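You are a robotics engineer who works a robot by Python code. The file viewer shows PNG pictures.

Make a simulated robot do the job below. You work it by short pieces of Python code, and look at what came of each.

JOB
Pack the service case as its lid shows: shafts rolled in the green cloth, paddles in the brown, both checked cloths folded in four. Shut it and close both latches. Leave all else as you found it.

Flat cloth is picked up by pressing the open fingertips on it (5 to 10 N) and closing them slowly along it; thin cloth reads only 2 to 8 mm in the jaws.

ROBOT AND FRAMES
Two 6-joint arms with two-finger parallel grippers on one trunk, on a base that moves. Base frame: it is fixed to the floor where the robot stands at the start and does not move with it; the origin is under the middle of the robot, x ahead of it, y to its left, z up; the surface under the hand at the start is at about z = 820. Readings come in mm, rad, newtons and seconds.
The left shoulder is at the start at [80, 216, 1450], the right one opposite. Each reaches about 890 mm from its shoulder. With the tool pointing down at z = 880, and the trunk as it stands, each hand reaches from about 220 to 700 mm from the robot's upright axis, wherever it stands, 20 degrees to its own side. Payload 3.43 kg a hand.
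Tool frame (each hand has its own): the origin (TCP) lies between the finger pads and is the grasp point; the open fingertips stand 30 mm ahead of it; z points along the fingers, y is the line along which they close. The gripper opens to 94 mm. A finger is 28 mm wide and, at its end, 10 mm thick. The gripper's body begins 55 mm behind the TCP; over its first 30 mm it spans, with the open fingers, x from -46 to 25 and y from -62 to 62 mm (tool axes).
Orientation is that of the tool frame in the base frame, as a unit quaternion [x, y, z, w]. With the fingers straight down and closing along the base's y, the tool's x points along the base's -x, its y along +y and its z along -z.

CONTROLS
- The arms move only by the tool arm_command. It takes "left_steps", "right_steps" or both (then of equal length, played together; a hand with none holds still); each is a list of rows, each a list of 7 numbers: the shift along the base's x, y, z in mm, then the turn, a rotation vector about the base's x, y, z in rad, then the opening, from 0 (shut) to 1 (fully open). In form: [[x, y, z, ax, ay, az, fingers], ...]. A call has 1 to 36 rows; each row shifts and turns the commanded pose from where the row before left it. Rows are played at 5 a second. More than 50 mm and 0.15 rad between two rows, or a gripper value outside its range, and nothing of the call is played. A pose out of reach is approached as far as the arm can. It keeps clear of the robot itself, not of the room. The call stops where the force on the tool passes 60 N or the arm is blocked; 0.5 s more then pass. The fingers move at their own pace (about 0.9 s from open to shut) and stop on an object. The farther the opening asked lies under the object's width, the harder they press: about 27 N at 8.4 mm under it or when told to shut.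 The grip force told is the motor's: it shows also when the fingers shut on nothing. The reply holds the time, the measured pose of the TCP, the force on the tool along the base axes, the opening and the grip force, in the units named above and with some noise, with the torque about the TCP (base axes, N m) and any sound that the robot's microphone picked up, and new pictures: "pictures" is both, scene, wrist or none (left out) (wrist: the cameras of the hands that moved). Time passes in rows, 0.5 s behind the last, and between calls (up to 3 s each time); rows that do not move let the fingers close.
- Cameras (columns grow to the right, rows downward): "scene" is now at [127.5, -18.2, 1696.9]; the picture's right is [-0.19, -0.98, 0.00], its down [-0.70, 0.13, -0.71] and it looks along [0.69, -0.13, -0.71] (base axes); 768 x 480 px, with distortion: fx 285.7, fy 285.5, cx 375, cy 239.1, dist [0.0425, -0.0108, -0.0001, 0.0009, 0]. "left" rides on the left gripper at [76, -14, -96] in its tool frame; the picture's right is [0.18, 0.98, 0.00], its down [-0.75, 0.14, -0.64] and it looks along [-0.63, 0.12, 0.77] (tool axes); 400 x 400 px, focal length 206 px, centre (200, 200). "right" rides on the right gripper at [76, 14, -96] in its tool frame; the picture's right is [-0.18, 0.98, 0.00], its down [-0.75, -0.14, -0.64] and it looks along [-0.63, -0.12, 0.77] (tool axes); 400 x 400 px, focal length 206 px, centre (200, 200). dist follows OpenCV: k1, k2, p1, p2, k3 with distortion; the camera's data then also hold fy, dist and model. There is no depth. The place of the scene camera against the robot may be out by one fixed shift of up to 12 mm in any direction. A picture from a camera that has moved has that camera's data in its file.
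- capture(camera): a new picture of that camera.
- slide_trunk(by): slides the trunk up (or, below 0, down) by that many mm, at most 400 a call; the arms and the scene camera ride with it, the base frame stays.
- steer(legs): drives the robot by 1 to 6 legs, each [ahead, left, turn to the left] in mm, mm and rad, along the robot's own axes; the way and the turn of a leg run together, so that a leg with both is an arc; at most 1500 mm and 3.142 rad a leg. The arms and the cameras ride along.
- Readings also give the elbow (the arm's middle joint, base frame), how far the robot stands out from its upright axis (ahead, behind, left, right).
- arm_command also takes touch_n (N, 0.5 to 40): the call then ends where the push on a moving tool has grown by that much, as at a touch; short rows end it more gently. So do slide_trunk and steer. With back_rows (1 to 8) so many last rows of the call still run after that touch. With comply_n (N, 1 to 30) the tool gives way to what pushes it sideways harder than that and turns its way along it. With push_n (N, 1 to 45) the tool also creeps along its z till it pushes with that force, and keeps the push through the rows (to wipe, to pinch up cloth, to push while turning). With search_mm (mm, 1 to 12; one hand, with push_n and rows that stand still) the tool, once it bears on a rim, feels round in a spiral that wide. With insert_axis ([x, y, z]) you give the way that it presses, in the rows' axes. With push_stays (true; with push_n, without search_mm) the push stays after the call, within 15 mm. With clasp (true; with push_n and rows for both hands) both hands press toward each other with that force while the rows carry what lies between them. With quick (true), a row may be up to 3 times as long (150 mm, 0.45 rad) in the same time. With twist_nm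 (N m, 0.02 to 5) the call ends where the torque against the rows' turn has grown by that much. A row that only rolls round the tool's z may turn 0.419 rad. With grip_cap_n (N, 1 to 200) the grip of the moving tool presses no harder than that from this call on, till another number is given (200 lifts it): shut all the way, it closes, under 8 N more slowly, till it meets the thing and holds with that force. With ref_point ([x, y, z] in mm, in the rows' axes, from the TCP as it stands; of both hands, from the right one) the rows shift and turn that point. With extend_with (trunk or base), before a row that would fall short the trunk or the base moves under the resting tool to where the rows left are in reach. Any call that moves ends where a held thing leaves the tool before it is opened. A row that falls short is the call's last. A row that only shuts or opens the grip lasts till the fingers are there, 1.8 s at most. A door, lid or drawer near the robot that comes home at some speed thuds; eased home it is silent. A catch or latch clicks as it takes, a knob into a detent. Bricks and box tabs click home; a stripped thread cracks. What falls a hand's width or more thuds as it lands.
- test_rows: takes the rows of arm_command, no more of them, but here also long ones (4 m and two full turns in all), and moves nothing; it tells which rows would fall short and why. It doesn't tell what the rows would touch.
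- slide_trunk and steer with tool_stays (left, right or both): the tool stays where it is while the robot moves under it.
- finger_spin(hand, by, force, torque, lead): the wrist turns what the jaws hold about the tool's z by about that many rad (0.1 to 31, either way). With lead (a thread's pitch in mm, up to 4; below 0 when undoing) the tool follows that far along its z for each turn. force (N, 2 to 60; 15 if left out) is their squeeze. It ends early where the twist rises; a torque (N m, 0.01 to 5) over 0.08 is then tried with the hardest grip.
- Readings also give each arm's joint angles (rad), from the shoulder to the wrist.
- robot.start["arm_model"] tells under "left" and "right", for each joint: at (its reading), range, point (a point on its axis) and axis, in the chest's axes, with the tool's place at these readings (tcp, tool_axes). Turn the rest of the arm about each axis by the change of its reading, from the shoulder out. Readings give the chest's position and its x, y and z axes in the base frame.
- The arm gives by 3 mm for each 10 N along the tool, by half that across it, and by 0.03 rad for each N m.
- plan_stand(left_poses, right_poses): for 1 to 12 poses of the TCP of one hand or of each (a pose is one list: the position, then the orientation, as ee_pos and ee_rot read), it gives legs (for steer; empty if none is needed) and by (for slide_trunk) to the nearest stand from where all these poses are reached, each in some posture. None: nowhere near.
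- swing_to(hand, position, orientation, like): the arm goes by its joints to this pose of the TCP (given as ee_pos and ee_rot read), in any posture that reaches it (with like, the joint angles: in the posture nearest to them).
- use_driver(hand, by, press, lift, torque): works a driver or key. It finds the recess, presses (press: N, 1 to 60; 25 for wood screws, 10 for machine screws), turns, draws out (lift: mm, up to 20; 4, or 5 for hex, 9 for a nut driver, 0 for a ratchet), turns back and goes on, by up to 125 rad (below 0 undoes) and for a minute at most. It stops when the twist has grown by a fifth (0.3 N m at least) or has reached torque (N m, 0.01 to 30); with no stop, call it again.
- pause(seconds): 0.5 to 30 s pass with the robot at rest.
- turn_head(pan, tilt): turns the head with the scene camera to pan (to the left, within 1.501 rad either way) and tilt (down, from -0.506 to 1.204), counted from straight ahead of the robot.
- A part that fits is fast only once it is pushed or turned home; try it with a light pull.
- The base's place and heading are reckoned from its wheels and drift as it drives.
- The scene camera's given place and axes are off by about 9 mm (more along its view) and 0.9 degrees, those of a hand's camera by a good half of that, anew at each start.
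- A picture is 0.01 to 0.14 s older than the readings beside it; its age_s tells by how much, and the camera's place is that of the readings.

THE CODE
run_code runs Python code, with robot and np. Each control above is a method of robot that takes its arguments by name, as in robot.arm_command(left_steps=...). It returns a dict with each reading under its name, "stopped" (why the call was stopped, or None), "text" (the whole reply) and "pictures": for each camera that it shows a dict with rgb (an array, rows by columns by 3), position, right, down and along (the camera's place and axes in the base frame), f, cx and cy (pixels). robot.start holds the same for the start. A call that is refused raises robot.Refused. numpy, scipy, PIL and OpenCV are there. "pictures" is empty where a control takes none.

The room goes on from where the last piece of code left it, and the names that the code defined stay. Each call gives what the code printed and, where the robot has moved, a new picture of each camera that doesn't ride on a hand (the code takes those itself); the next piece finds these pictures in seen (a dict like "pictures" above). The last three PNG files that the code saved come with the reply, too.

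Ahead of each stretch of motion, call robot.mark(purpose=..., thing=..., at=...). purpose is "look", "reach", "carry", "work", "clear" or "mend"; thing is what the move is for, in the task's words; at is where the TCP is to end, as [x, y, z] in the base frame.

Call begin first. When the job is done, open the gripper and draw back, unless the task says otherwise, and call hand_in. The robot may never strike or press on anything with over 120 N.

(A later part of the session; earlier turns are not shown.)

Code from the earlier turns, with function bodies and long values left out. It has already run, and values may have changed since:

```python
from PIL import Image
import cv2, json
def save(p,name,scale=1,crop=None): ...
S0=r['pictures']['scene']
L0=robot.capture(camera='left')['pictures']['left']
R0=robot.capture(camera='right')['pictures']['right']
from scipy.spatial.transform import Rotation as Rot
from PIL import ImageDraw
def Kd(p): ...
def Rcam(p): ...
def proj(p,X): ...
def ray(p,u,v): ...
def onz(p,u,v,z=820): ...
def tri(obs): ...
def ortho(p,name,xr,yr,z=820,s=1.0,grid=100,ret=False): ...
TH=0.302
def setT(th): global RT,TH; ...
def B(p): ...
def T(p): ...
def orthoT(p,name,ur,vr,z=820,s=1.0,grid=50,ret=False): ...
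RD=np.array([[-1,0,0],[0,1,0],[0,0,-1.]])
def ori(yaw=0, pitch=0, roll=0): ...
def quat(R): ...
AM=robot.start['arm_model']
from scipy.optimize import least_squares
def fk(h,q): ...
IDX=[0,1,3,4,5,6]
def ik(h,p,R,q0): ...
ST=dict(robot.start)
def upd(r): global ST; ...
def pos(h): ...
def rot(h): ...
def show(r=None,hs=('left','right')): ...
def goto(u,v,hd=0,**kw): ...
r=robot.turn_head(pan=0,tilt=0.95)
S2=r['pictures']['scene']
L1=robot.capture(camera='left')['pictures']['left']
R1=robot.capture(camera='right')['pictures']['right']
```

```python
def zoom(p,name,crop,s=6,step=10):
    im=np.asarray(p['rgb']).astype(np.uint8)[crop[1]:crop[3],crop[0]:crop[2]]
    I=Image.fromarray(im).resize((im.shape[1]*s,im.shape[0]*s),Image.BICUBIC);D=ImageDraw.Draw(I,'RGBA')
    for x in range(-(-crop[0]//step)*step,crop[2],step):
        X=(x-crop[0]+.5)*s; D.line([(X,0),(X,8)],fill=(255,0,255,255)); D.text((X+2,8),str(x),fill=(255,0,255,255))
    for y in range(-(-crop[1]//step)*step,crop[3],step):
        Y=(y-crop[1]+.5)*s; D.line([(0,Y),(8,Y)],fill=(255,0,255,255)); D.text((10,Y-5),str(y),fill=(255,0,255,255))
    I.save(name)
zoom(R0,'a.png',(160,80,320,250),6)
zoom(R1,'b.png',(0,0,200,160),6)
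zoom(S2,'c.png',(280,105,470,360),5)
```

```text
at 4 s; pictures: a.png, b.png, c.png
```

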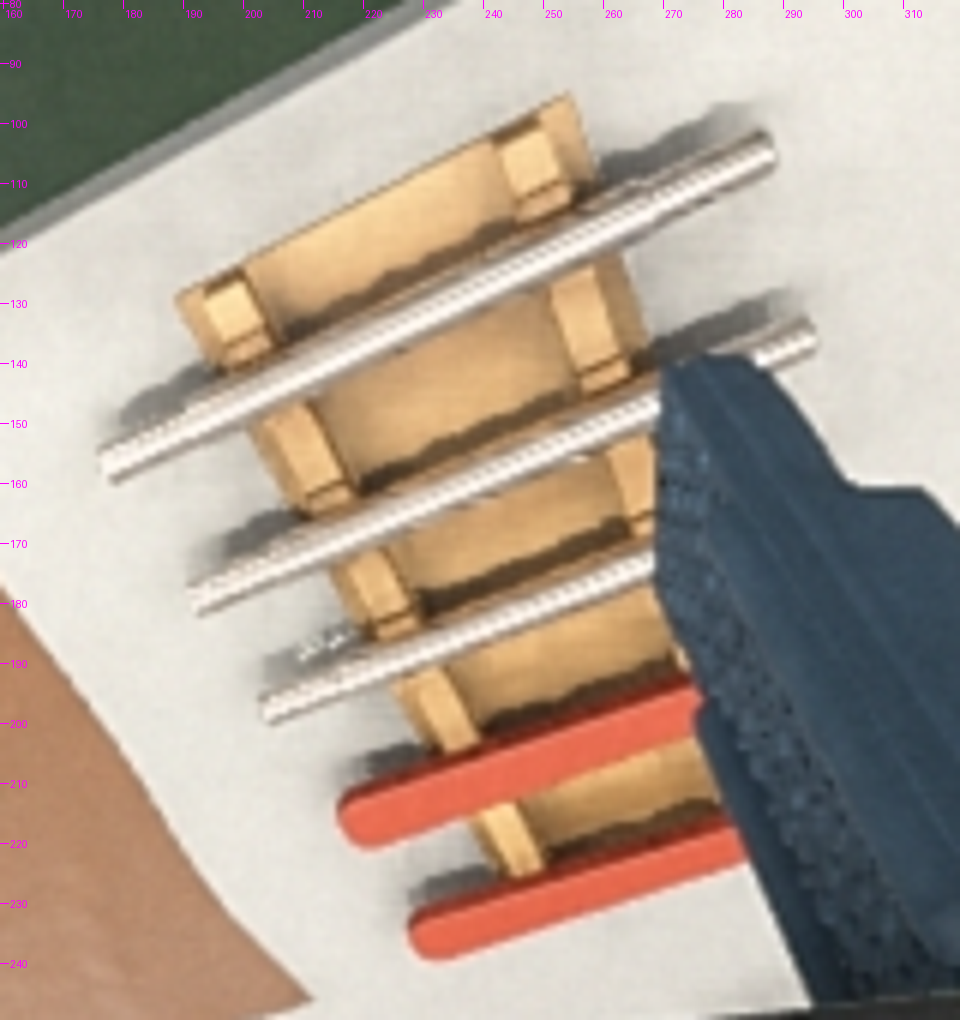

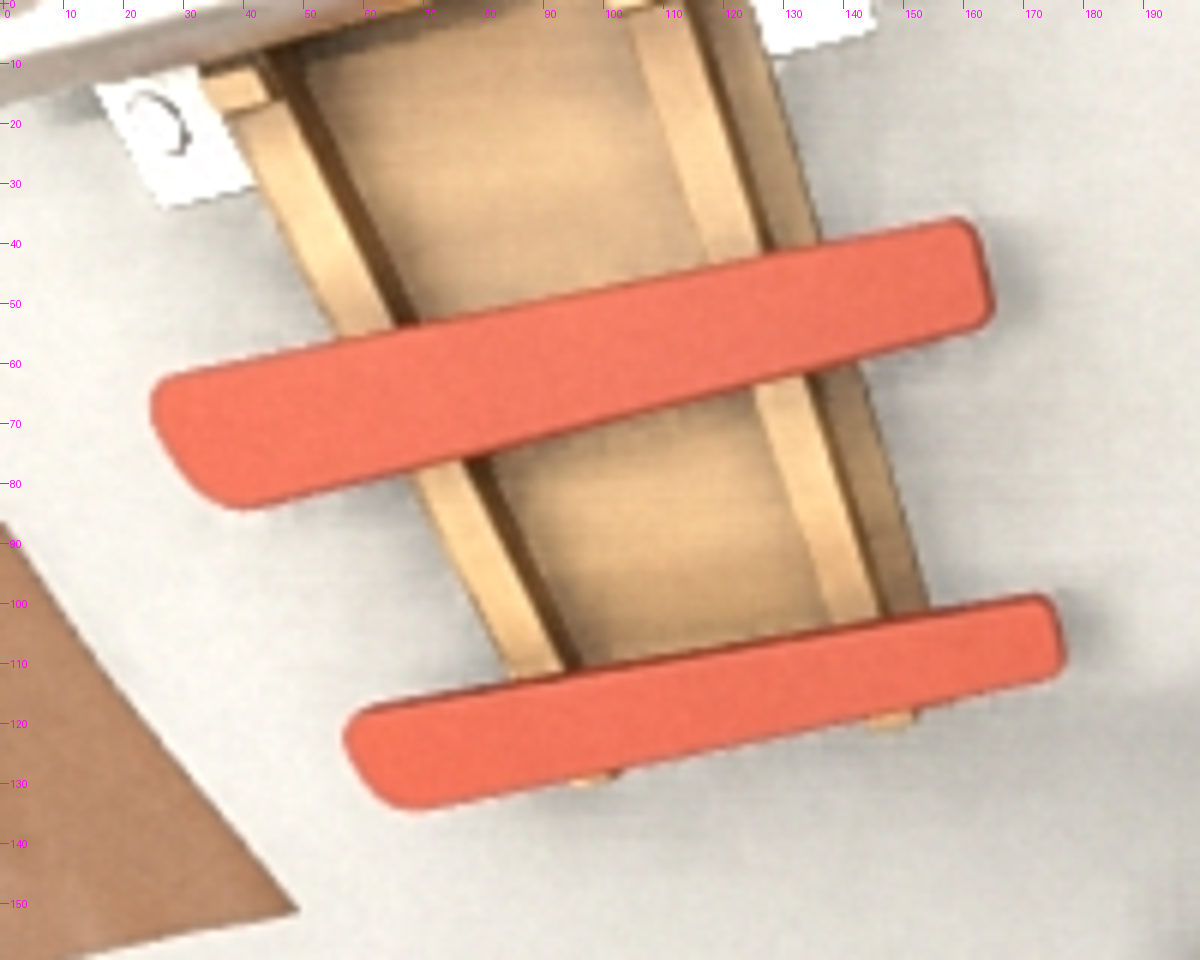

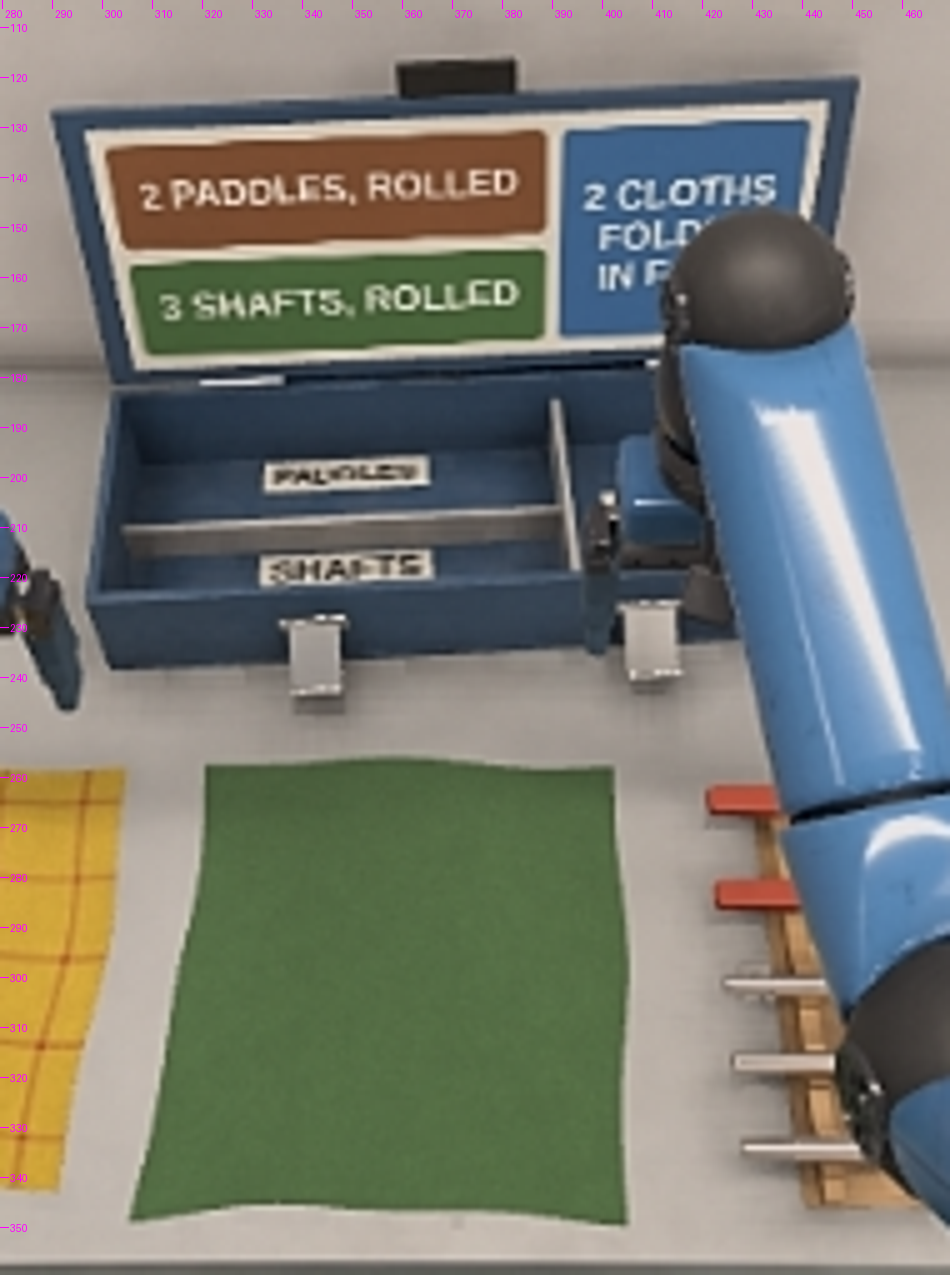

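```python
def TT(obs):
    X,e=tri(obs); return T(X).round(1),np.round(e,1)
print('brown far-left corner',TT([(R0,211.5,246),(R1,49,151)]))
print('paddle1 right end',TT([(R0,218,217.5),(R1,28,75)]))
print('paddle2 right end',TT([(R0,229.5,236),(R1,60,128)]))
print('shaft3 right',T(onz(R0,203.5,197.5,845)))
for z in (835,845,855):
    print(z,[T(onz(R0,*uv,z)).round(0)[:2] for uv in [(177,157),(288,104.5),(191.5,179.5),(295,135.5),(203.5,197.5)]])
    print('  S2',[T(onz(S2,*uv,z)).round(0)[:2] for uv in [(427.5,334),(426,316.7),(424.3,301.2),(422.3,283.3),(420.7,264.5)]])
print('green',[T(onz(S2,*uv,821)).round(0)[:2] for uv in [(305.5,349),(405,349.5),(402,258),(320.7,257.7)]])
print('green R0',T(onz(R0,328,47.5,821)),'R1',T(onz(R1,220.5,120,821)),'L0',T(onz(L0,255,8,821)),T(onz(L0,240.5,218.5,821)),'L1',T(onz(L1,125,127.5,821)))
orthoT(R0,'a.png',(530,900),(-450,-100),845,2.5,50)
orthoT(R1,'b.png',(680,1150),(-450,100),845,1.8,50)
```

```text
brown far-left corner (array([ 865.5, -423.7,  826.5]), array([1.8, 1.8]))
paddle1 right end (array([ 758.3, -358.8,  850.7]), array([3.1, 3.1]))
paddle2 right end (array([ 827. , -361.6,  848.8]), array([3.7, 3.7]))
shaft3 right [ 698.15786634 -359.81975139  845.        ]
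835 [array([ 604., -362.]), array([ 608., -175.]), array([ 656., -363.]), array([ 660., -175.]), array([ 705., -363.])]
  S2 [array([ 614., -196.]), array([ 666., -197.]), array([ 716., -198.]), array([ 778., -198.]), array([ 849., -200.])]
845 [array([ 600., -359.]), array([ 604., -177.]), array([ 651., -360.]), array([ 654., -177.]), array([ 698., -360.])]
  S2 [array([ 610., -194.]), array([ 662., -195.]), array([ 711., -196.]), array([ 773., -196.]), array([ 843., -198.])]
855 [array([ 596., -355.]), array([ 599., -179.]), array([ 645., -356.]), array([ 649., -180.]), array([ 691., -356.])]
  S2 [array([ 607., -192.]), array([ 658., -194.]), array([ 707., -194.]), array([ 768., -194.]), array([ 837., -196.])]
green [array([578., 159.]), array([ 574., -128.]), array([ 884., -139.]), array([888., 149.])]
green R0 [ 567.61001793 -109.46783845  821.        ] R1 [ 872.3432111  -127.81845469  821.        ] L0 [569.75017109 171.59536551 821.        ] [878.25120108 159.89461925 821.        ] L1 [878.31348436 151.83536864 821.        ]
at 4 s; pictures: a.png, b.png
```

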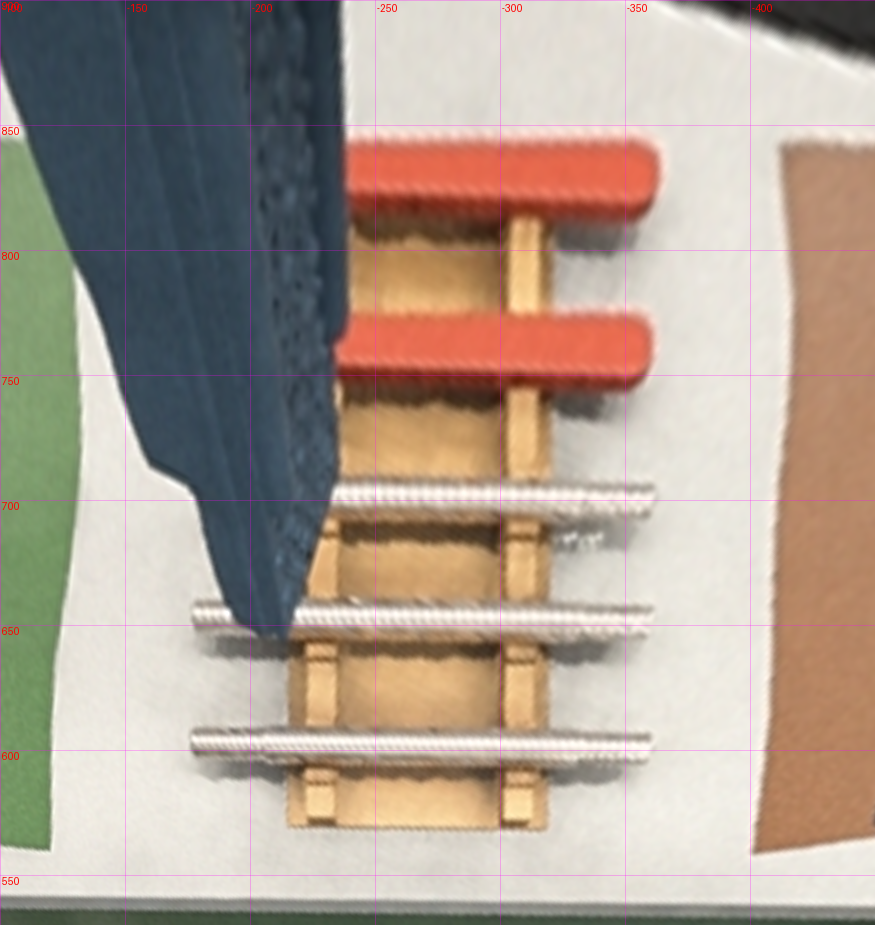

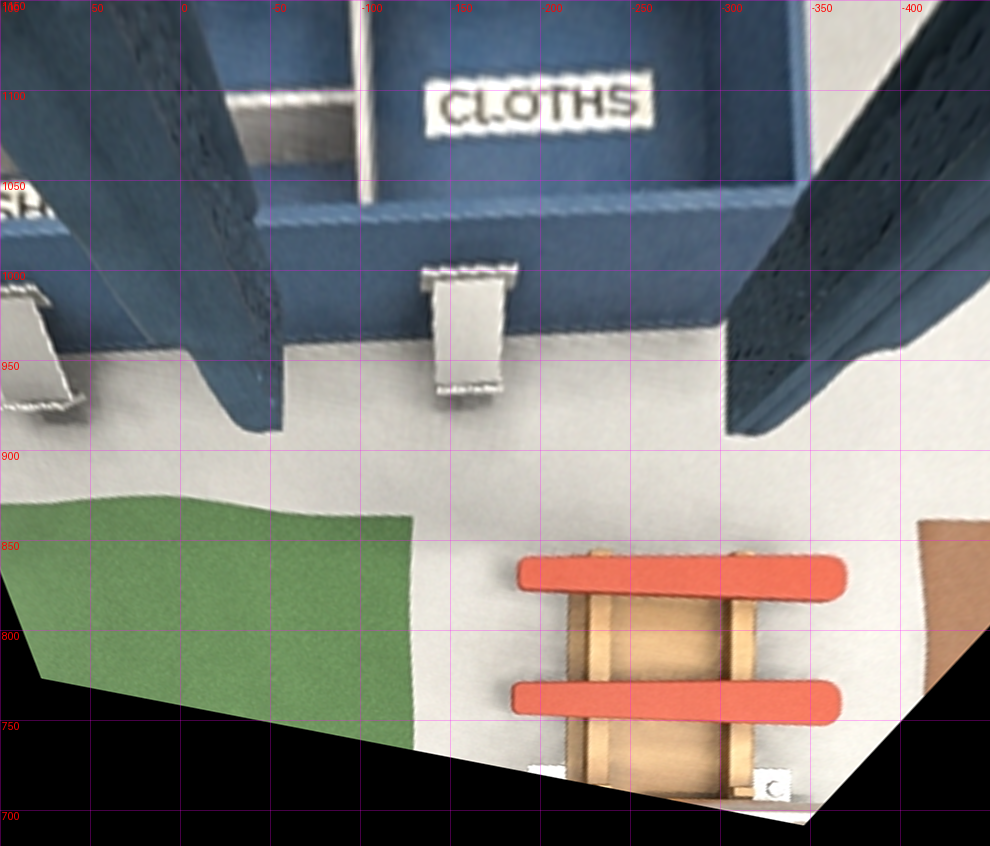

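```python
from scipy.interpolate import PchipInterpolator
from scipy.spatial.transform import Slerp
OPEN={'left':1.0,'right':1.0}
def W(p=None,R=None,w=None,v=None): return dict(p=p,R=R,w=w,v=v)
def dense(h,wps,vmax,start=None):
    P=[pos(h) if start is None else np.array(start[0],float)];Rs=[rot(h) if start is None else start[1]];G=[OPEN[h]];S=[0];Tm=[0]
    for w in wps:
        p=P[-1] if w['p'] is None else np.array(w['p'],float); R=Rs[-1] if w['R'] is None else w['R']; g=G[-1] if w['w'] is None else min(1,w['w']/94)
        d=np.linalg.norm(p-P[-1]); a=np.linalg.norm(Rot.from_matrix(R@Rs[-1].T).as_rotvec())
        Tm.append(Tm[-1]+max(d/(w['v'] or vmax),a/0.125,0.3))
        P.append(p);Rs.append(R);G.append(g)
    return np.array(P),Rs,np.array(G),np.array(Tm)
def sample(D,n):
    P,Rs,G,Tm=D
    wt=np.ones(n)
    if n>=4: wt[0]=0.55;wt[-1]=0.45
    if n>=8: wt[1]=0.9;wt[-2]=0.85
    s=np.clip(np.r_[0,np.cumsum(wt)]/wt.sum()*Tm[-1],0,Tm[-1])
    p=PchipInterpolator(Tm,P)(s); R=Slerp(Tm,Rot.from_matrix(np.array(Rs)))(s); g=np.interp(s,Tm,G)
    return [list(map(float,np.r_[B(p[i+1]-p[i]),(R[i+1]*R[i].inv()).as_rotvec(),np.clip(g[i+1],0,1)])) for i in range(n)]
def mkrows(left=None,right=None,v=40,hold=0,start={}):
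    Ds={h:dense(h,w,v,start.get(h)) for h,w in(('left',left),('right',right)) if w}
    n=int(np.ceil(max(D[3][-1] for D in Ds.values())))
    n+= 1 if n>=3 else 0
    while True:
        rows={h:sample(D,n) for h,D in Ds.items()}
        if all(np.linalg.norm(r[:3])<49.5 and np.linalg.norm(r[3:6])<0.148 for R in rows.values() for r in R): break
        n+=1
    for h in rows: rows[h]+= [[0,0,0,0,0,0,rows[h][-1][6]]]*hold
    return {h+'_steps':r for h,r in rows.items()}
def play(rows,quiet=False,**kw):
    n=len(next(iter(rows.values())))
    for i in range(0,n,36):
        r=upd(robot.arm_command(**{k:x[i:i+36] for k,x in rows.items()},**kw))
        if r.get('stopped'): break
    for k,x in rows.items(): OPEN[k[:-6]]=x[-1][6]
    if not quiet: show(r,[k[:-6] for k in rows])
    return r
def move(left=None,right=None,v=40,hold=0,test=False,check=True,start={},**kw):
    rows=mkrows(left,right,v,hold,start)
    if test or check:
        t=robot.test_rows(**{k:x[:36] for k,x in rows.items()})
        if test: print(len(next(iter(rows.values()))),'rows:',t['text']); return t
        if 'short' in t['text'] and not t['text'].lower().count('no row'): 
            print('TEST:',t['text']); raise RuntimeError('rows fall short')
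    return play(rows,**kw)
def mark(purpose,thing,p): robot.mark(purpose=purpose,thing=thing,at=[float(x) for x in B(p)])
def cap(c): return robot.capture(camera=c)['pictures'][c]
def ikT(h,p,R,base=None,cz=None,q0=None,hd=0):
    if base is None:
        b=ST['robot x, y, heading']; base=T([b[0],b[1],0])[:2]; hd=b[2]-TH
    if cz is None: cz=ST['chest position'][2]
    Rb=Rot.from_euler('z',hd).as_matrix()
    pc=Rb.T@(np.array(p,float)-np.array([base[0],base[1],cz])); Rc=Rb.T@RT.T@R
    return ik(h,pc,Rc,ST[h+'_joint angles'] if q0 is None else q0)
H=np.pi/2
for cz in (1450,1400,1350,1300):
    print(cz)
    for h,p,R in [('right',(602,-272,940),ori(H)),('right',(630,18,940),ori(H)),('right',(575,-57,850),ori(H)),('left',(575,93,850),ori(-H)),('left',(880,18,870),ori(0)),('right',(880,18,870),ori(0)),('right',(700,-57,900),ori(H,-0.5))]:
        q,e=ikT(h,p,R,cz=cz); print('  ',h,p,q.round(2),round(e,1))
t=move(right=[W((701,-272,915),ori(H),36)],test=True); print(t)
```

```text
1450
   right (602, -272, 940) [ 0.06 -0.16  0.    2.03 -0.   -1.87 -1.64] 0.0
   right (630, 18, 940) [-0.71  0.19  0.    1.64  0.   -1.83 -0.87] 0.0
   right (575, -57, 850) [-0.64 -0.07  0.    1.66  0.   -1.59 -0.94] 0.0
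   left (575, 93, 850) [-0.31 -0.21  0.    1.8   0.   -1.58 -1.26] 0.0
   left (880, 18, 870) [-0.27  0.9   0.    0.22  0.   -1.08  0.27] 12.3
   right (880, 18, 870) [-0.45  0.91  0.    0.22  0.   -1.01  0.44] 39.0
   right (700, -57, 900) [-0.39  0.54  0.    0.91  0.19 -1.91 -1.17] 0.0
1400
   right (602, -272, 940) [ 0.06 -0.14  0.    2.16 -0.   -2.01 -1.64] 4.5
   right (630, 18, 940) [-0.71  0.21  0.    1.76  0.   -1.98 -0.87] 0.0
   right (575, -57, 850) [-0.64 -0.07  0.    1.82  0.   -1.75 -0.94] 0.0
   left (575, 93, 850) [-0.31 -0.22  0.    1.96  0.   -1.74 -1.26] 0.0
   left (880, 18, 870) [-0.27  0.81  0.    0.55  0.   -1.36  0.27] 0.0
   right (880, 18, 870) [-0.45  0.98  0.    0.22  0.   -1.14  0.44] 19.9
   right (700, -57, 900) [-0.38  0.53  0.    1.04  0.21 -2.01 -1.14] 17.2
1350
   right (602, -272, 940) [ 0.06 -0.16  0.    2.3  -0.   -2.01 -1.64] 31.3
   right (630, 18, 940) [-0.71  0.21  0.    1.89  0.   -2.01 -0.87] 22.5
   right (575, -57, 850) [-0.64 -0.05  0.    1.96  0.   -1.9  -0.94] 0.0
   left (575, 93, 850) [-0.31 -0.2   0.    2.1   0.   -1.9  -1.26] 0.0
   left (880, 18, 870) [-0.27  0.75  0.    0.83  0.   -1.58  0.27] 0.0
   right (880, 18, 870) [-0.45  1.06  0.    0.22  0.   -1.26  0.44] 3.8
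   right (700, -57, 900) [-0.38  0.54  0.    1.12  0.24 -2.01 -1.11] 54.8
1300
   right (602, -272, 940) [ 0.06 -0.18  0.    2.43 -0.   -2.01 -1.64] 57.8
   right (630, 18, 940) [-0.71  0.21  0.    2.01  0.   -2.01 -0.87] 50.0
   right (575, -57, 850) [-0.64 -0.04  0.    2.09  0.   -2.01 -0.94] 9.7
   left (575, 93, 850) [-0.31 -0.19  0.    2.23  0.   -2.01 -1.26] 9.4
   left (880, 18, 870) [-0.27  0.74  0.    1.    0.   -1.74  0.27] 0.0
   right (880, 18, 870) [-0.45  0.94  0.    0.61  0.   -1.55  0.44] 0.0
   right (700, -57, 900) [-0.37  0.45  0.    1.38  0.28 -2.01 -1.06] 89.3
14 rows: every row is in reach
{'stopped': None, 'text': 'every row is in reach', 'every row is in reach': '', 'pictures': {}}
at 4 s; pictures: scene
```

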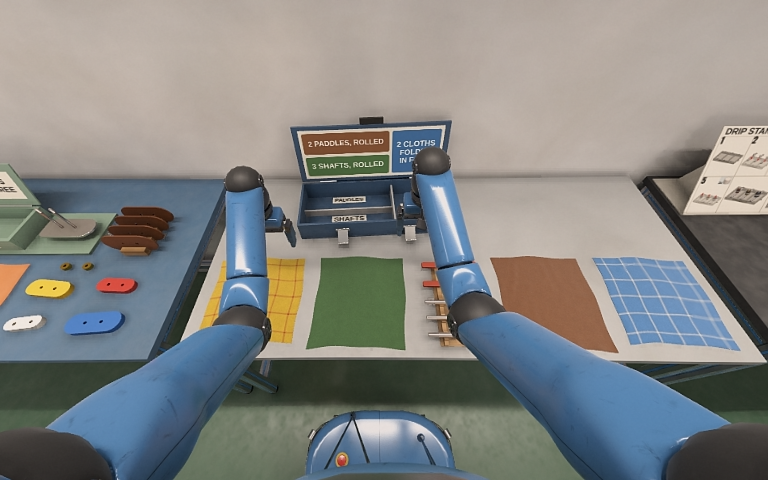

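```python
def move(left=None,right=None,v=40,hold=0,test=False,check=True,start={},**kw):
    rows=mkrows(left,right,v,hold,start)
    if test or check:
        t=robot.test_rows(**{k:x[:36] for k,x in rows.items()})
        if test: print(len(next(iter(rows.values()))),'rows:',t['text']); return t
        if any(l.strip() and 'every row is in reach' not in l for l in t['text'].split('\n')):
            print('TEST:',t['text']); raise RuntimeError('rows fall short')
    return play(rows,**kw)
mark('reach','shaft',(701,-272,871))
r=move(right=[W((701,-272,915),ori(H),36)],pictures='wrist')
R2=r['pictures']['right']; zoom(R2,'a.png',(0,0,400,280),3,20)
orthoT(R2,'b.png',(550,900),(-420,-100),845,2.5,50)
```

```text
> right joints allow a turn about the tool's z of: [4.538, -1.396]
right uvz [ 700.9 -272.1  915.3] z [-0. -0. -1.] y [-1. -0.  0.] F [-2.8 -3.  -2.2] w 35.0 g 0.1 q [ 0.04  0.1   0.    1.68 -0.   -1.78 -1.61]
base [231. -37.] -0.004 chest z 1449.5 t 7.5
at 8 s; pictures: scene, a.png, b.png
```

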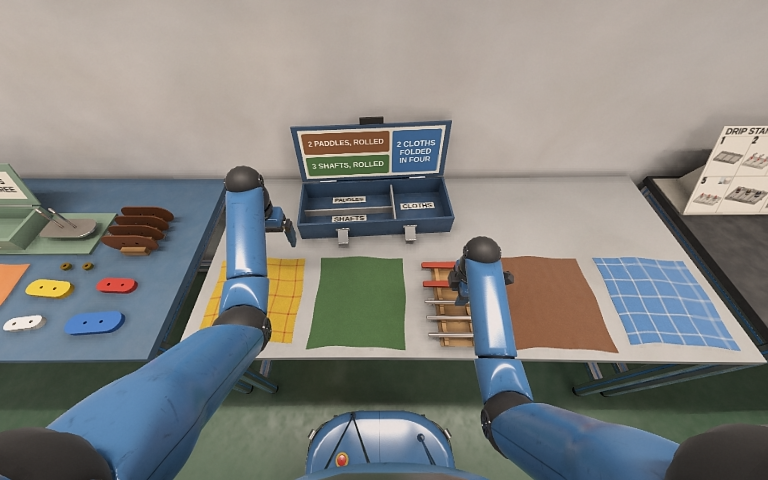

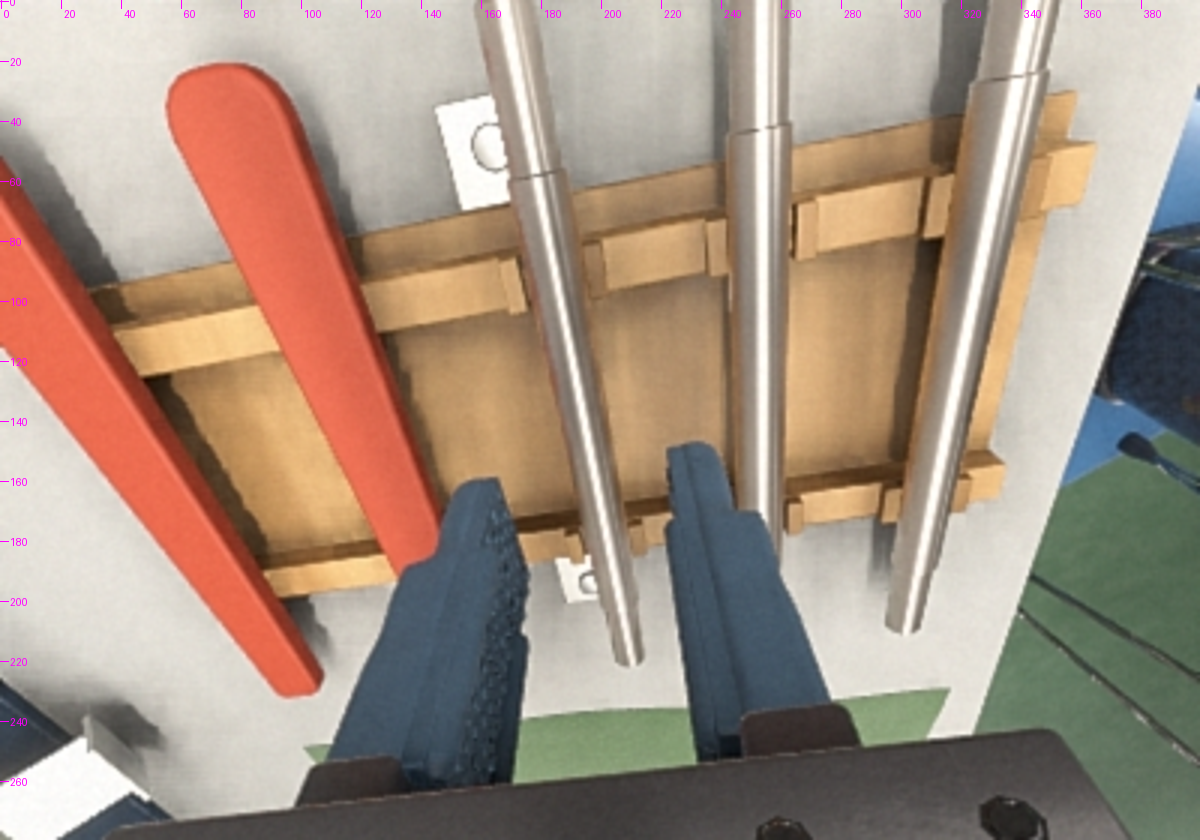

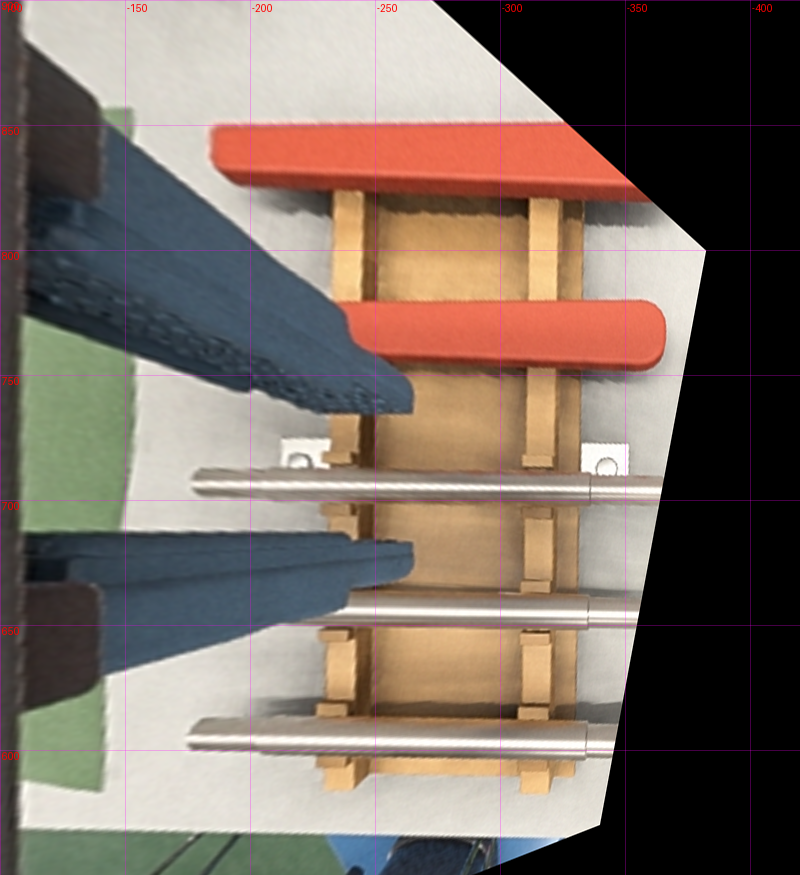

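```python
print('bracket corner (right, far, outer)',TT([(R1,26.5,34),(R2,144.7,35)]))
print('bracket screw',TT([(R1,25,20),(R2,163.5,48.5)]))
print('paddle1 right end',TT([(R1,29,76),(R2,72,21)]))
print('paddle1 left end',TT([(R1,163,44),(R2,128,193)]))
print('paddle2 left end',TT([(R1,175.5,105),(R2,99,231.5)]))
print('green far right corner',TT([(R1,220.5,120),(R2,101,248.5)]))
print('green near right',T(onz(R2,315.5,229,821)))
print('notch',TT([(R1,44,17),(R2,166,86)]))
for z in (840,845,850):
  print(z,[T(onz(R2,*uv,z)).round(1)[:2] for uv in [(190.5,120),(252,110),(325,100),(209.5,220),(300.5,209),(178.5,57.5)]])
```

```text
bracket corner (right, far, outer) (array([ 723.2, -350.6,  829. ]), array([2.7, 2.7]))
bracket screw (array([ 712.1, -341.1,  831.8]), array([2.8, 2.8]))
paddle1 right end (array([ 761.4, -365. ,  847.9]), array([1.2, 1.2]))
paddle1 left end (array([ 781.2, -202.2,  815. ]), array([22.6, 22.6]))
paddle2 left end (array([ 832.9, -189.4,  851. ]), array([3.6, 3.6]))
green far right corner (array([ 873.4, -129.2,  825.1]), array([2.7, 2.7]))
green near right [ 569.4657851  -110.81860715  821.        ]
notch (array([ 715.5, -317.5,  832.6]), array([4.4, 4.4]))
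840 [array([ 705.5, -292.7]), array([ 655.5, -291.4]), array([ 599.5, -288.6]), array([ 708. , -174.3]), array([ 603.8, -172.8]), array([ 704.7, -335.8])]
845 [array([ 705. , -294.3]), array([ 656.4, -293.1]), array([ 602.1, -290.3]), array([ 707.4, -179.3]), array([ 606.2, -177.9]), array([ 704.2, -336.1])]
850 [array([ 704.5, -295.9]), array([ 657.4, -294.7]), array([ 604.7, -292. ]), array([ 706.8, -184.4]), array([ 608.6, -183. ]), array([ 703.7, -336.5])]
at 8 s; pictures: none, as the robot has not moved
```

```python
def toolpt(p,u,v,zt,tcp,R):
    r=R.T@ray(p,u,v); o=R.T@(p['position']-tcp); return o+r*(zt-o[2])/r[2]
tcp=np.array(ST['right_ee_pos']);R=rot('right')
print(toolpt(R2,165.5,159.3,30,tcp,R),toolpt(R2,222.3,149.5,30,tcp,R))
zoom(R2,'a.png',(130,130,280,260),7,10)
zoom(R0,'b.png',(90,120,330,240),5,10)
zoom(L0,'c.png',(90,120,330,240),5,10)
```

```text
[ 12.32772132 -22.54595876  30.        ] [12.40105417 16.84275617 30.        ]
at 8 s; pictures: a.png, b.png, c.png
```

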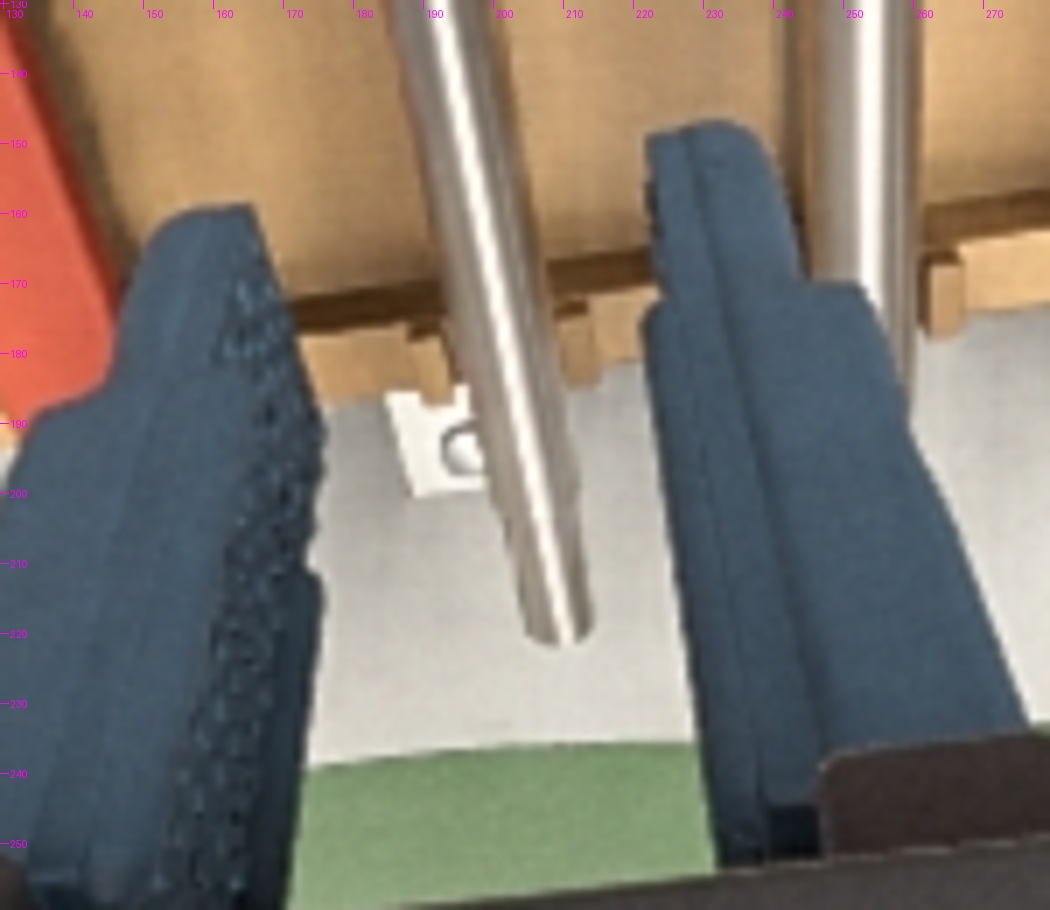

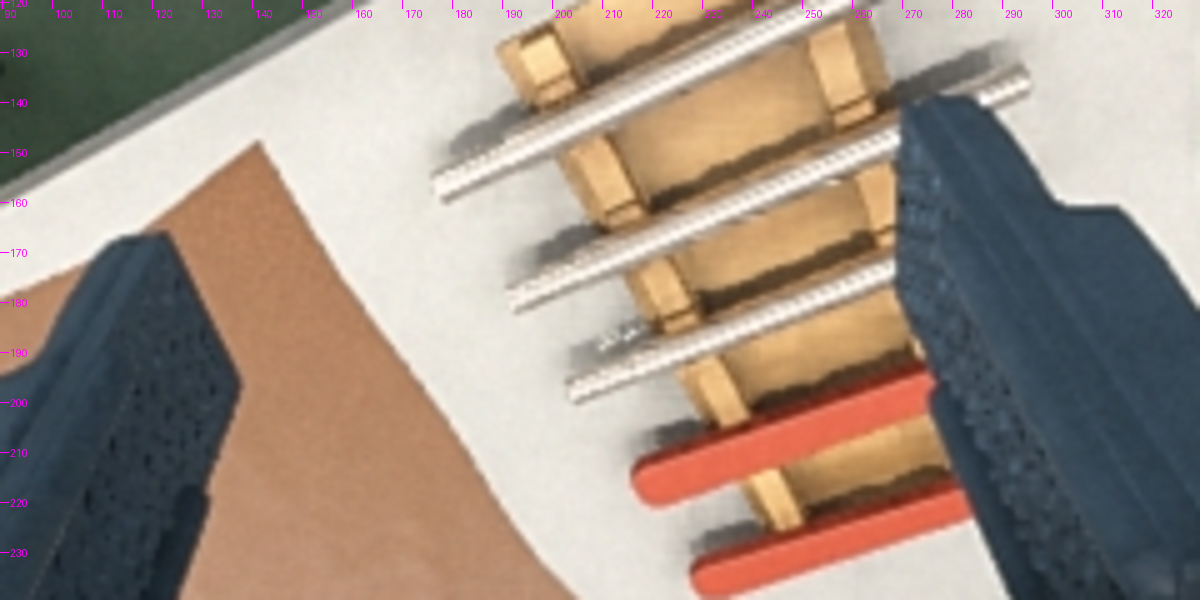

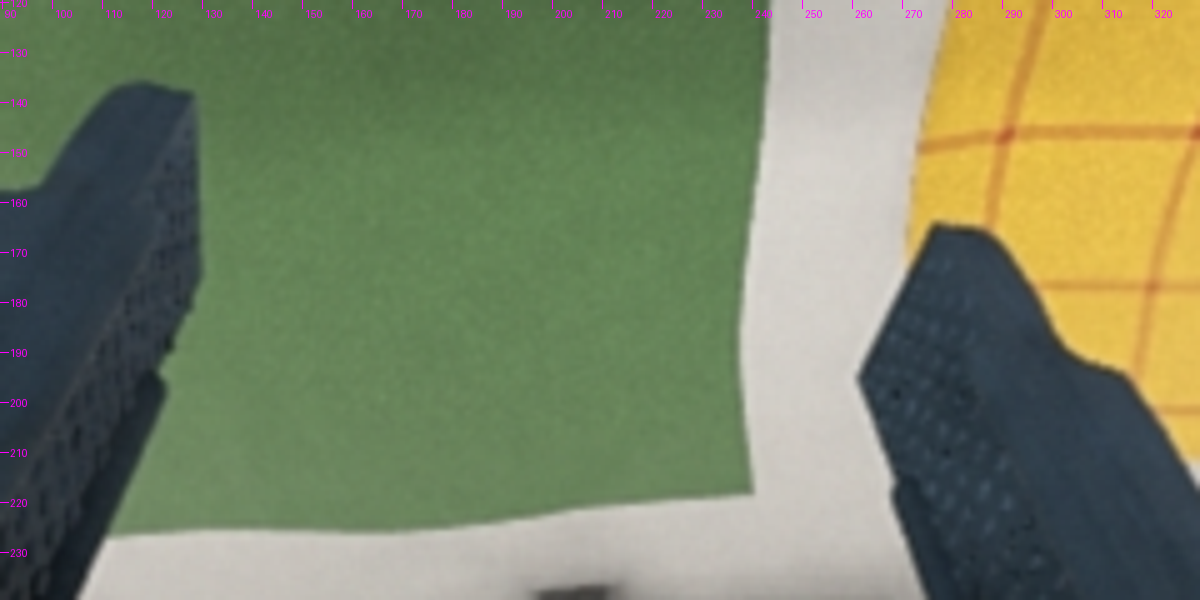

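```python
s0=robot.start
for nm,p,h,pts in [('R',R0,'right',[(123,166),(137.5,196),(269.5,140),(268.5,177)]),('L',L0,'left',[(128,138),(130,174.5),(276.3,164),(261,195)])]:
    print(nm,[toolpt(p,*uv,30,np.array(s0[h+'_ee_pos']),Rot.from_quat(s0[h+'_ee_rot']).as_matrix()).round(1)[:2] for uv in pts])
mark('reach','shaft',(702,-273,870))
r=move(right=[W((702.3,-273,870),ori(H),34)],v=25)
def grip(hs,w,n=1,**kw):
    if isinstance(hs,str): hs=[hs]
    return play({h+'_steps':[[0,0,0,0,0,0,min(1,w/94)]]*n for h in hs},**kw)
r=grip('right',0,pictures='wrist')
R3=r['pictures']['right']; zoom(R3,'a.png',(0,0,400,280),3,20)
```

```text
R [array([ 12.6, -52.3]), array([-15. , -52.5]), array([13.1, 48.8]), array([-15.9,  48.9])]
L [array([ 14.8, -49.7]), array([-13.2, -49.3]), array([14.5, 51.7]), array([-13.8,  51.5])]
  > right joints allow a turn about the tool's z of: [4.538, -1.396]
right uvz [ 701.7 -273.1  870.1] z [ 0. -0. -1.] y [-1.  0. -0.] F [-1.5 -1.5 -2.9] w 35.0 g 0.0 q [ 0.04  0.1   0.    1.54 -0.   -1.63 -1.62]
base [231. -37.] -0.004 chest z 1449.5 t 8.5
  > right joints allow a turn about the tool's z of: [4.538, -1.396]
right uvz [ 703.  -273.   869.9] z [ 0.01 -0.   -1.  ] y [-1.    0.   -0.01] F [ 0.7 -2.8 -3.1] w 13.3 g 26.4 q [ 0.04  0.1   0.    1.54 -0.   -1.63 -1.61]
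base [231. -37.] -0.004 chest z 1449.5 t 9.2
at 9 s; pictures: scene, a.png
```

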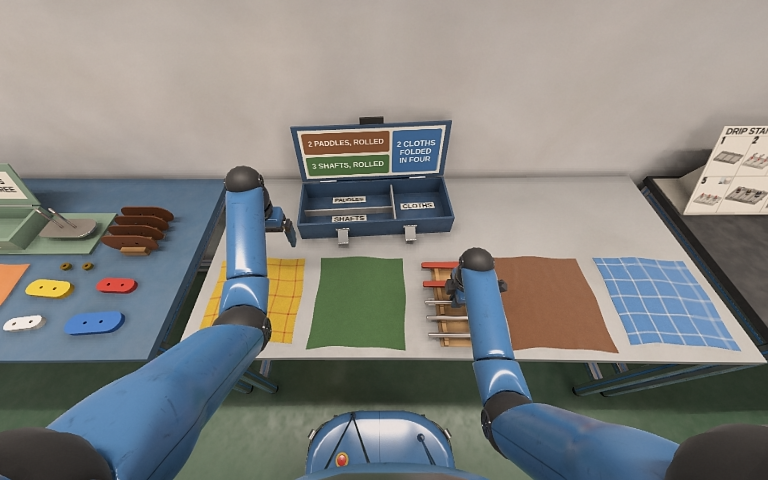

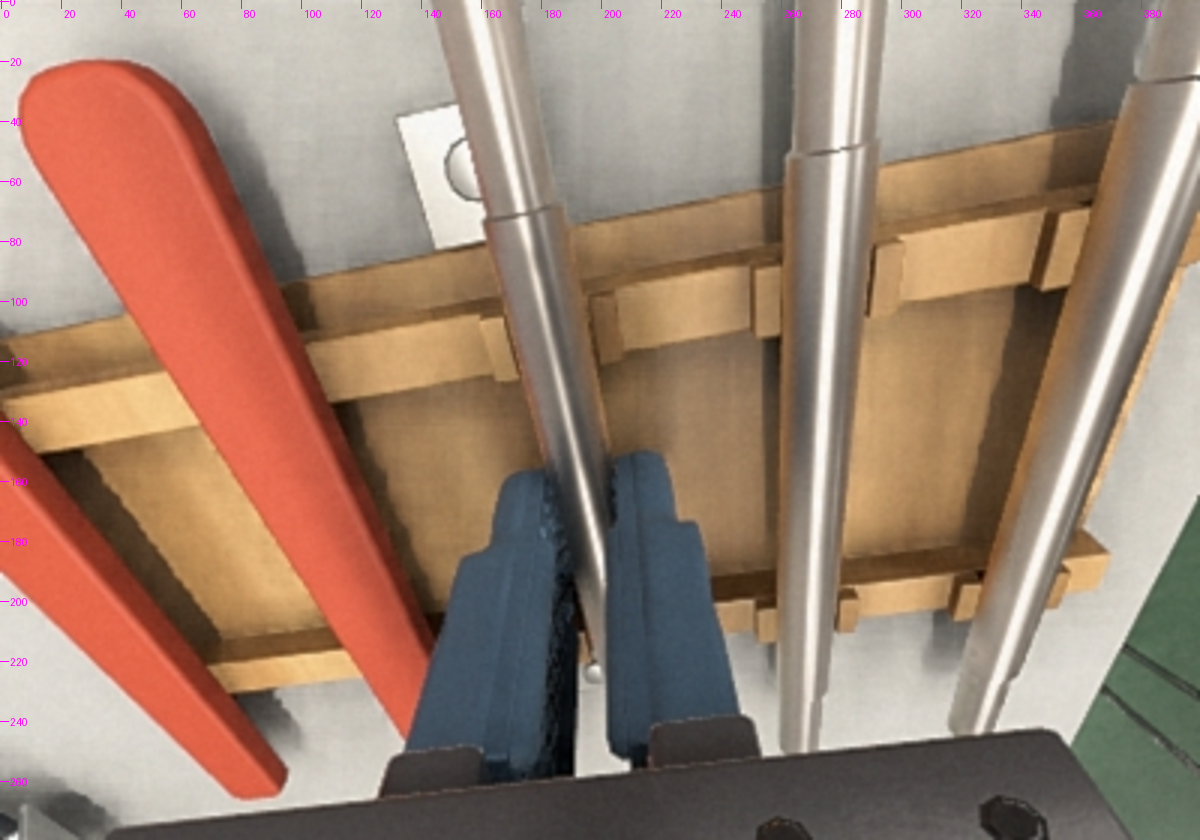

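```python
print('shoulder of shaft1 L,R',TT([(R2,323.5,28),(R3,375.5,28)]))
print('shoulder shaft2 L',TT([(R2,242.5,45),(R3,262,52)]),'R',TT([(R2,263.5,41),(R3,292.5,46)]))
print('bracket',TT([(R2,144.7,35),(R3,131.5,38.5)]))
print('paddle2 left end',TT([(R2,99,231.5),(R3,86,265.5)]))
print('rail near end',TT([(R2,333.5,153.5),(R3,369,184)]))
mark('carry','shaft',(684,18,853))
r=move(right=[W((702,-273,900),v=22),W((697,-200,915)),W((687,-30,900)),W((686,18,872),ori(H),v=28)],pictures='wrist')
R4=r['pictures']['right']; zoom(R4,'a.png',(0,0,400,280),3,20)
orthoT(R4,'b.png',(520,900),(-160,200),821,2.5,50)
```

```text
shoulder of shaft1 L,R (array([ 611.6, -334.6,  845.5]), array([0.1, 0.1]))
shoulder shaft2 L (array([ 661.5, -335. ,  844.3]), array([0., 0.])) R (array([ 649.5, -335.3,  850.7]), array([0.2, 0.2]))
bracket (array([ 725.5, -351.7,  830. ]), array([0., 0.]))
paddle2 left end (array([ 836.6, -190. ,  850.9]), array([0.3, 0.3]))
rail near end (array([ 586.7, -243.2,  846.6]), array([0., 0.]))
  > right joints allow a turn about the tool's z of: [3.84, -1.92]
right uvz [685.4  18.2 872.2] z [ 0.  0. -1.] y [-1.  0. -0.] F [-1.  -3.  -5.6] w 13.3 g 26.9 q [-0.64  0.31  0.    1.26  0.   -1.56 -0.94]
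base [231. -37.] -0.004 chest z 1449.5 t 11.8
at 12 s; pictures: scene, a.png, b.png
```

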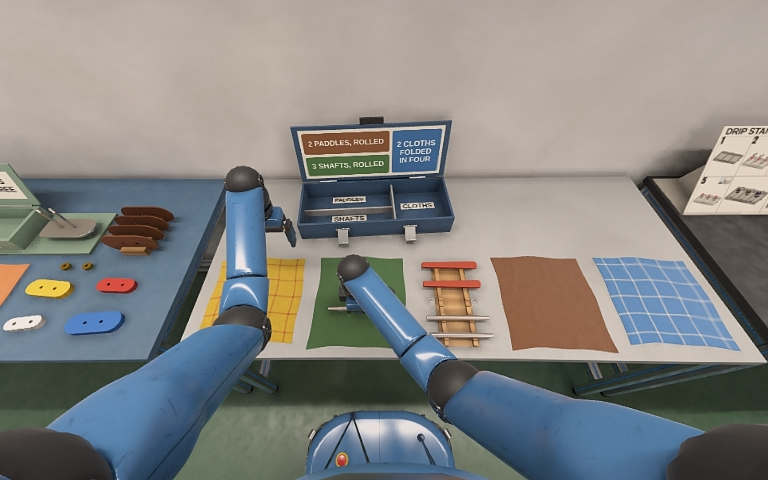

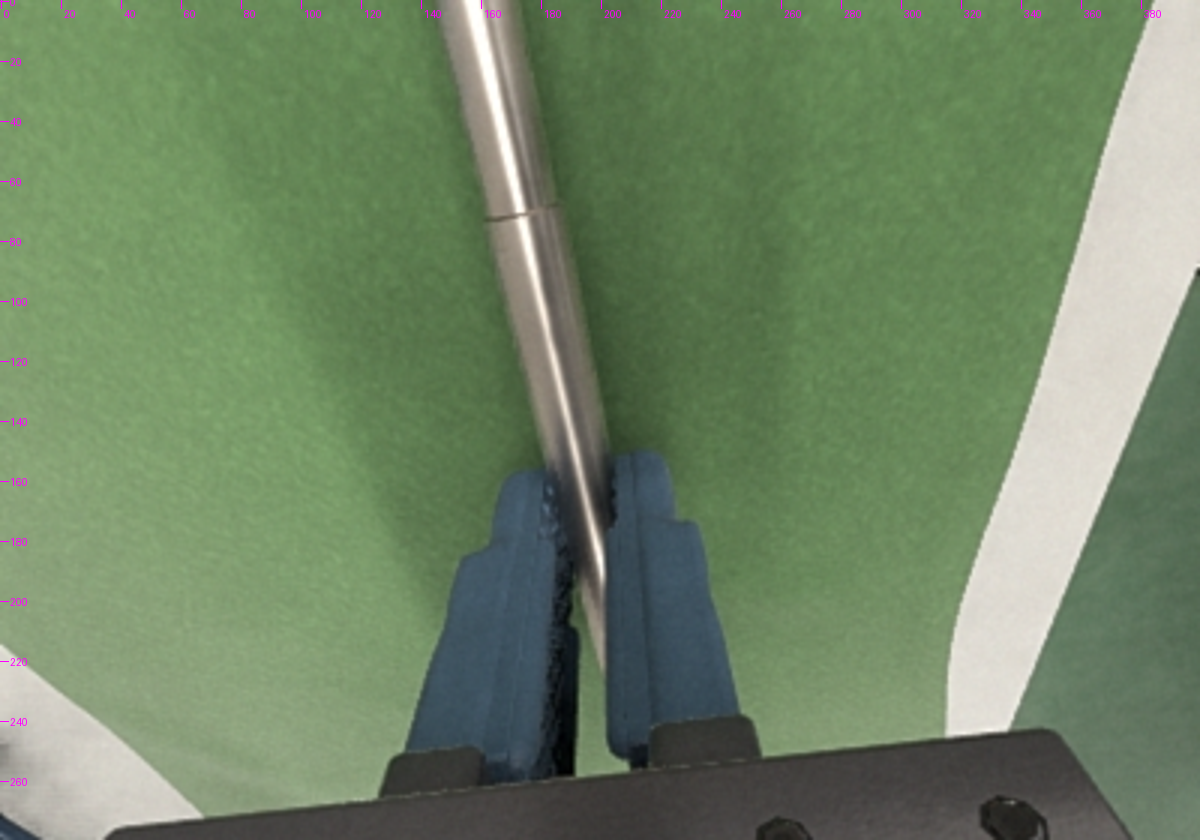

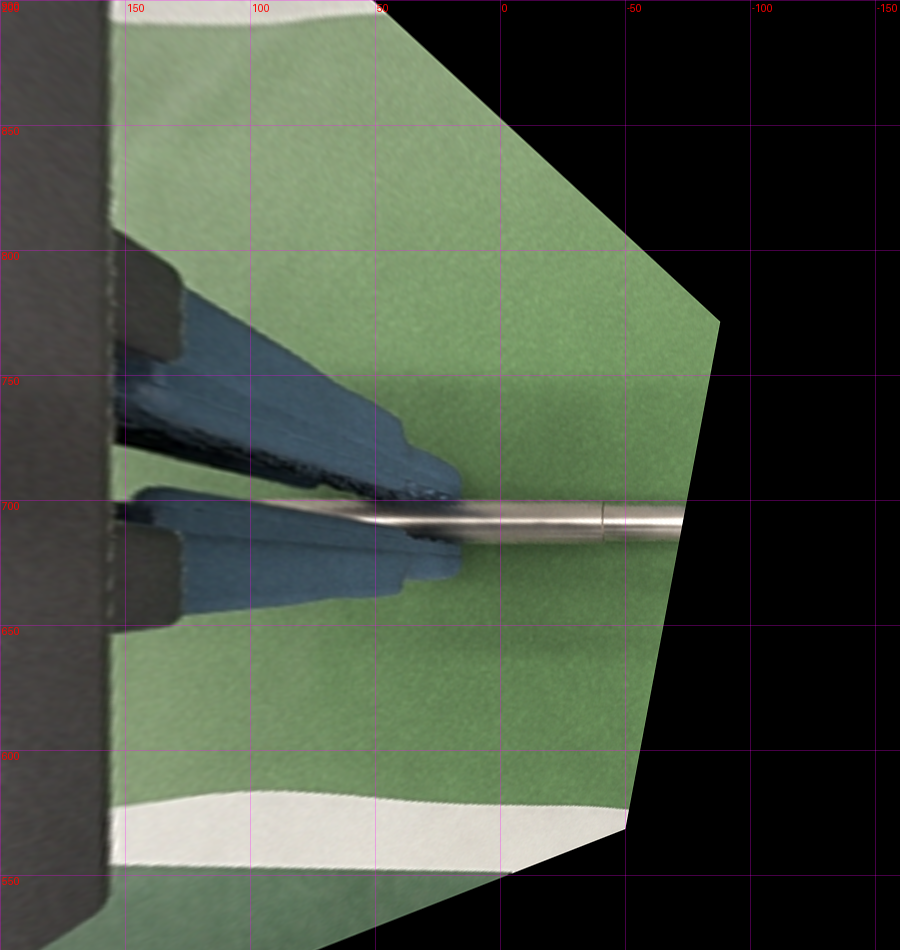

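```python
def down(hs,d,step=4,touch=5,du=0,dv=0,**kw):
    if isinstance(hs,str): hs=[hs]
    n=int(np.ceil(d/step))
    return play({h+'_steps':[list(map(float,B([du/n,dv/n,-d/n])))+[0,0,0,OPEN[h]]]*n for h in hs},touch_n=touch,**kw)
r=move(right=[W((692,18,858))],v=15)
r=down('right',14,2,5,pictures='wrist')
zoom(r['pictures']['right'],'a.png',(0,0,400,280),3,20)
```

```text
> right joints allow a turn about the tool's z of: [3.84, -1.92]
right uvz [692.1  17.7 858.4] z [ 0.  0. -1.] y [-1.  0. -0.] F [-2.5 -3.7 -3.4] w 13.3 g 26.7 q [-0.63  0.34  0.    1.18  0.   -1.51 -0.95]
base [231. -37.] -0.004 chest z 1449.5 t 12.7
STOPPED: stopped in row 5 (right hand): the force on the tool changed by as much as was asked; the commanded pose now lies on the row's line, as far along as the tool got
  > right joints allow a turn about the tool's z of: [3.84, -1.92]
  > stopped in row 5 (right hand): the force on the tool changed by as much as was asked; the commanded pose now lies on the row's line, as far along as the tool got
right uvz [692.7  18.3 854.3] z [ 0.  0. -1.] y [-1.  0.  0.] F [ 0.9  2.  -3.5] w 13.3 g 27.5 q [-0.63  0.34  0.    1.16  0.   -1.5  -0.95]
base [231. -37.] -0.004 chest z 1449.4 t 14.2
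at 14 s; pictures: scene, a.png
```

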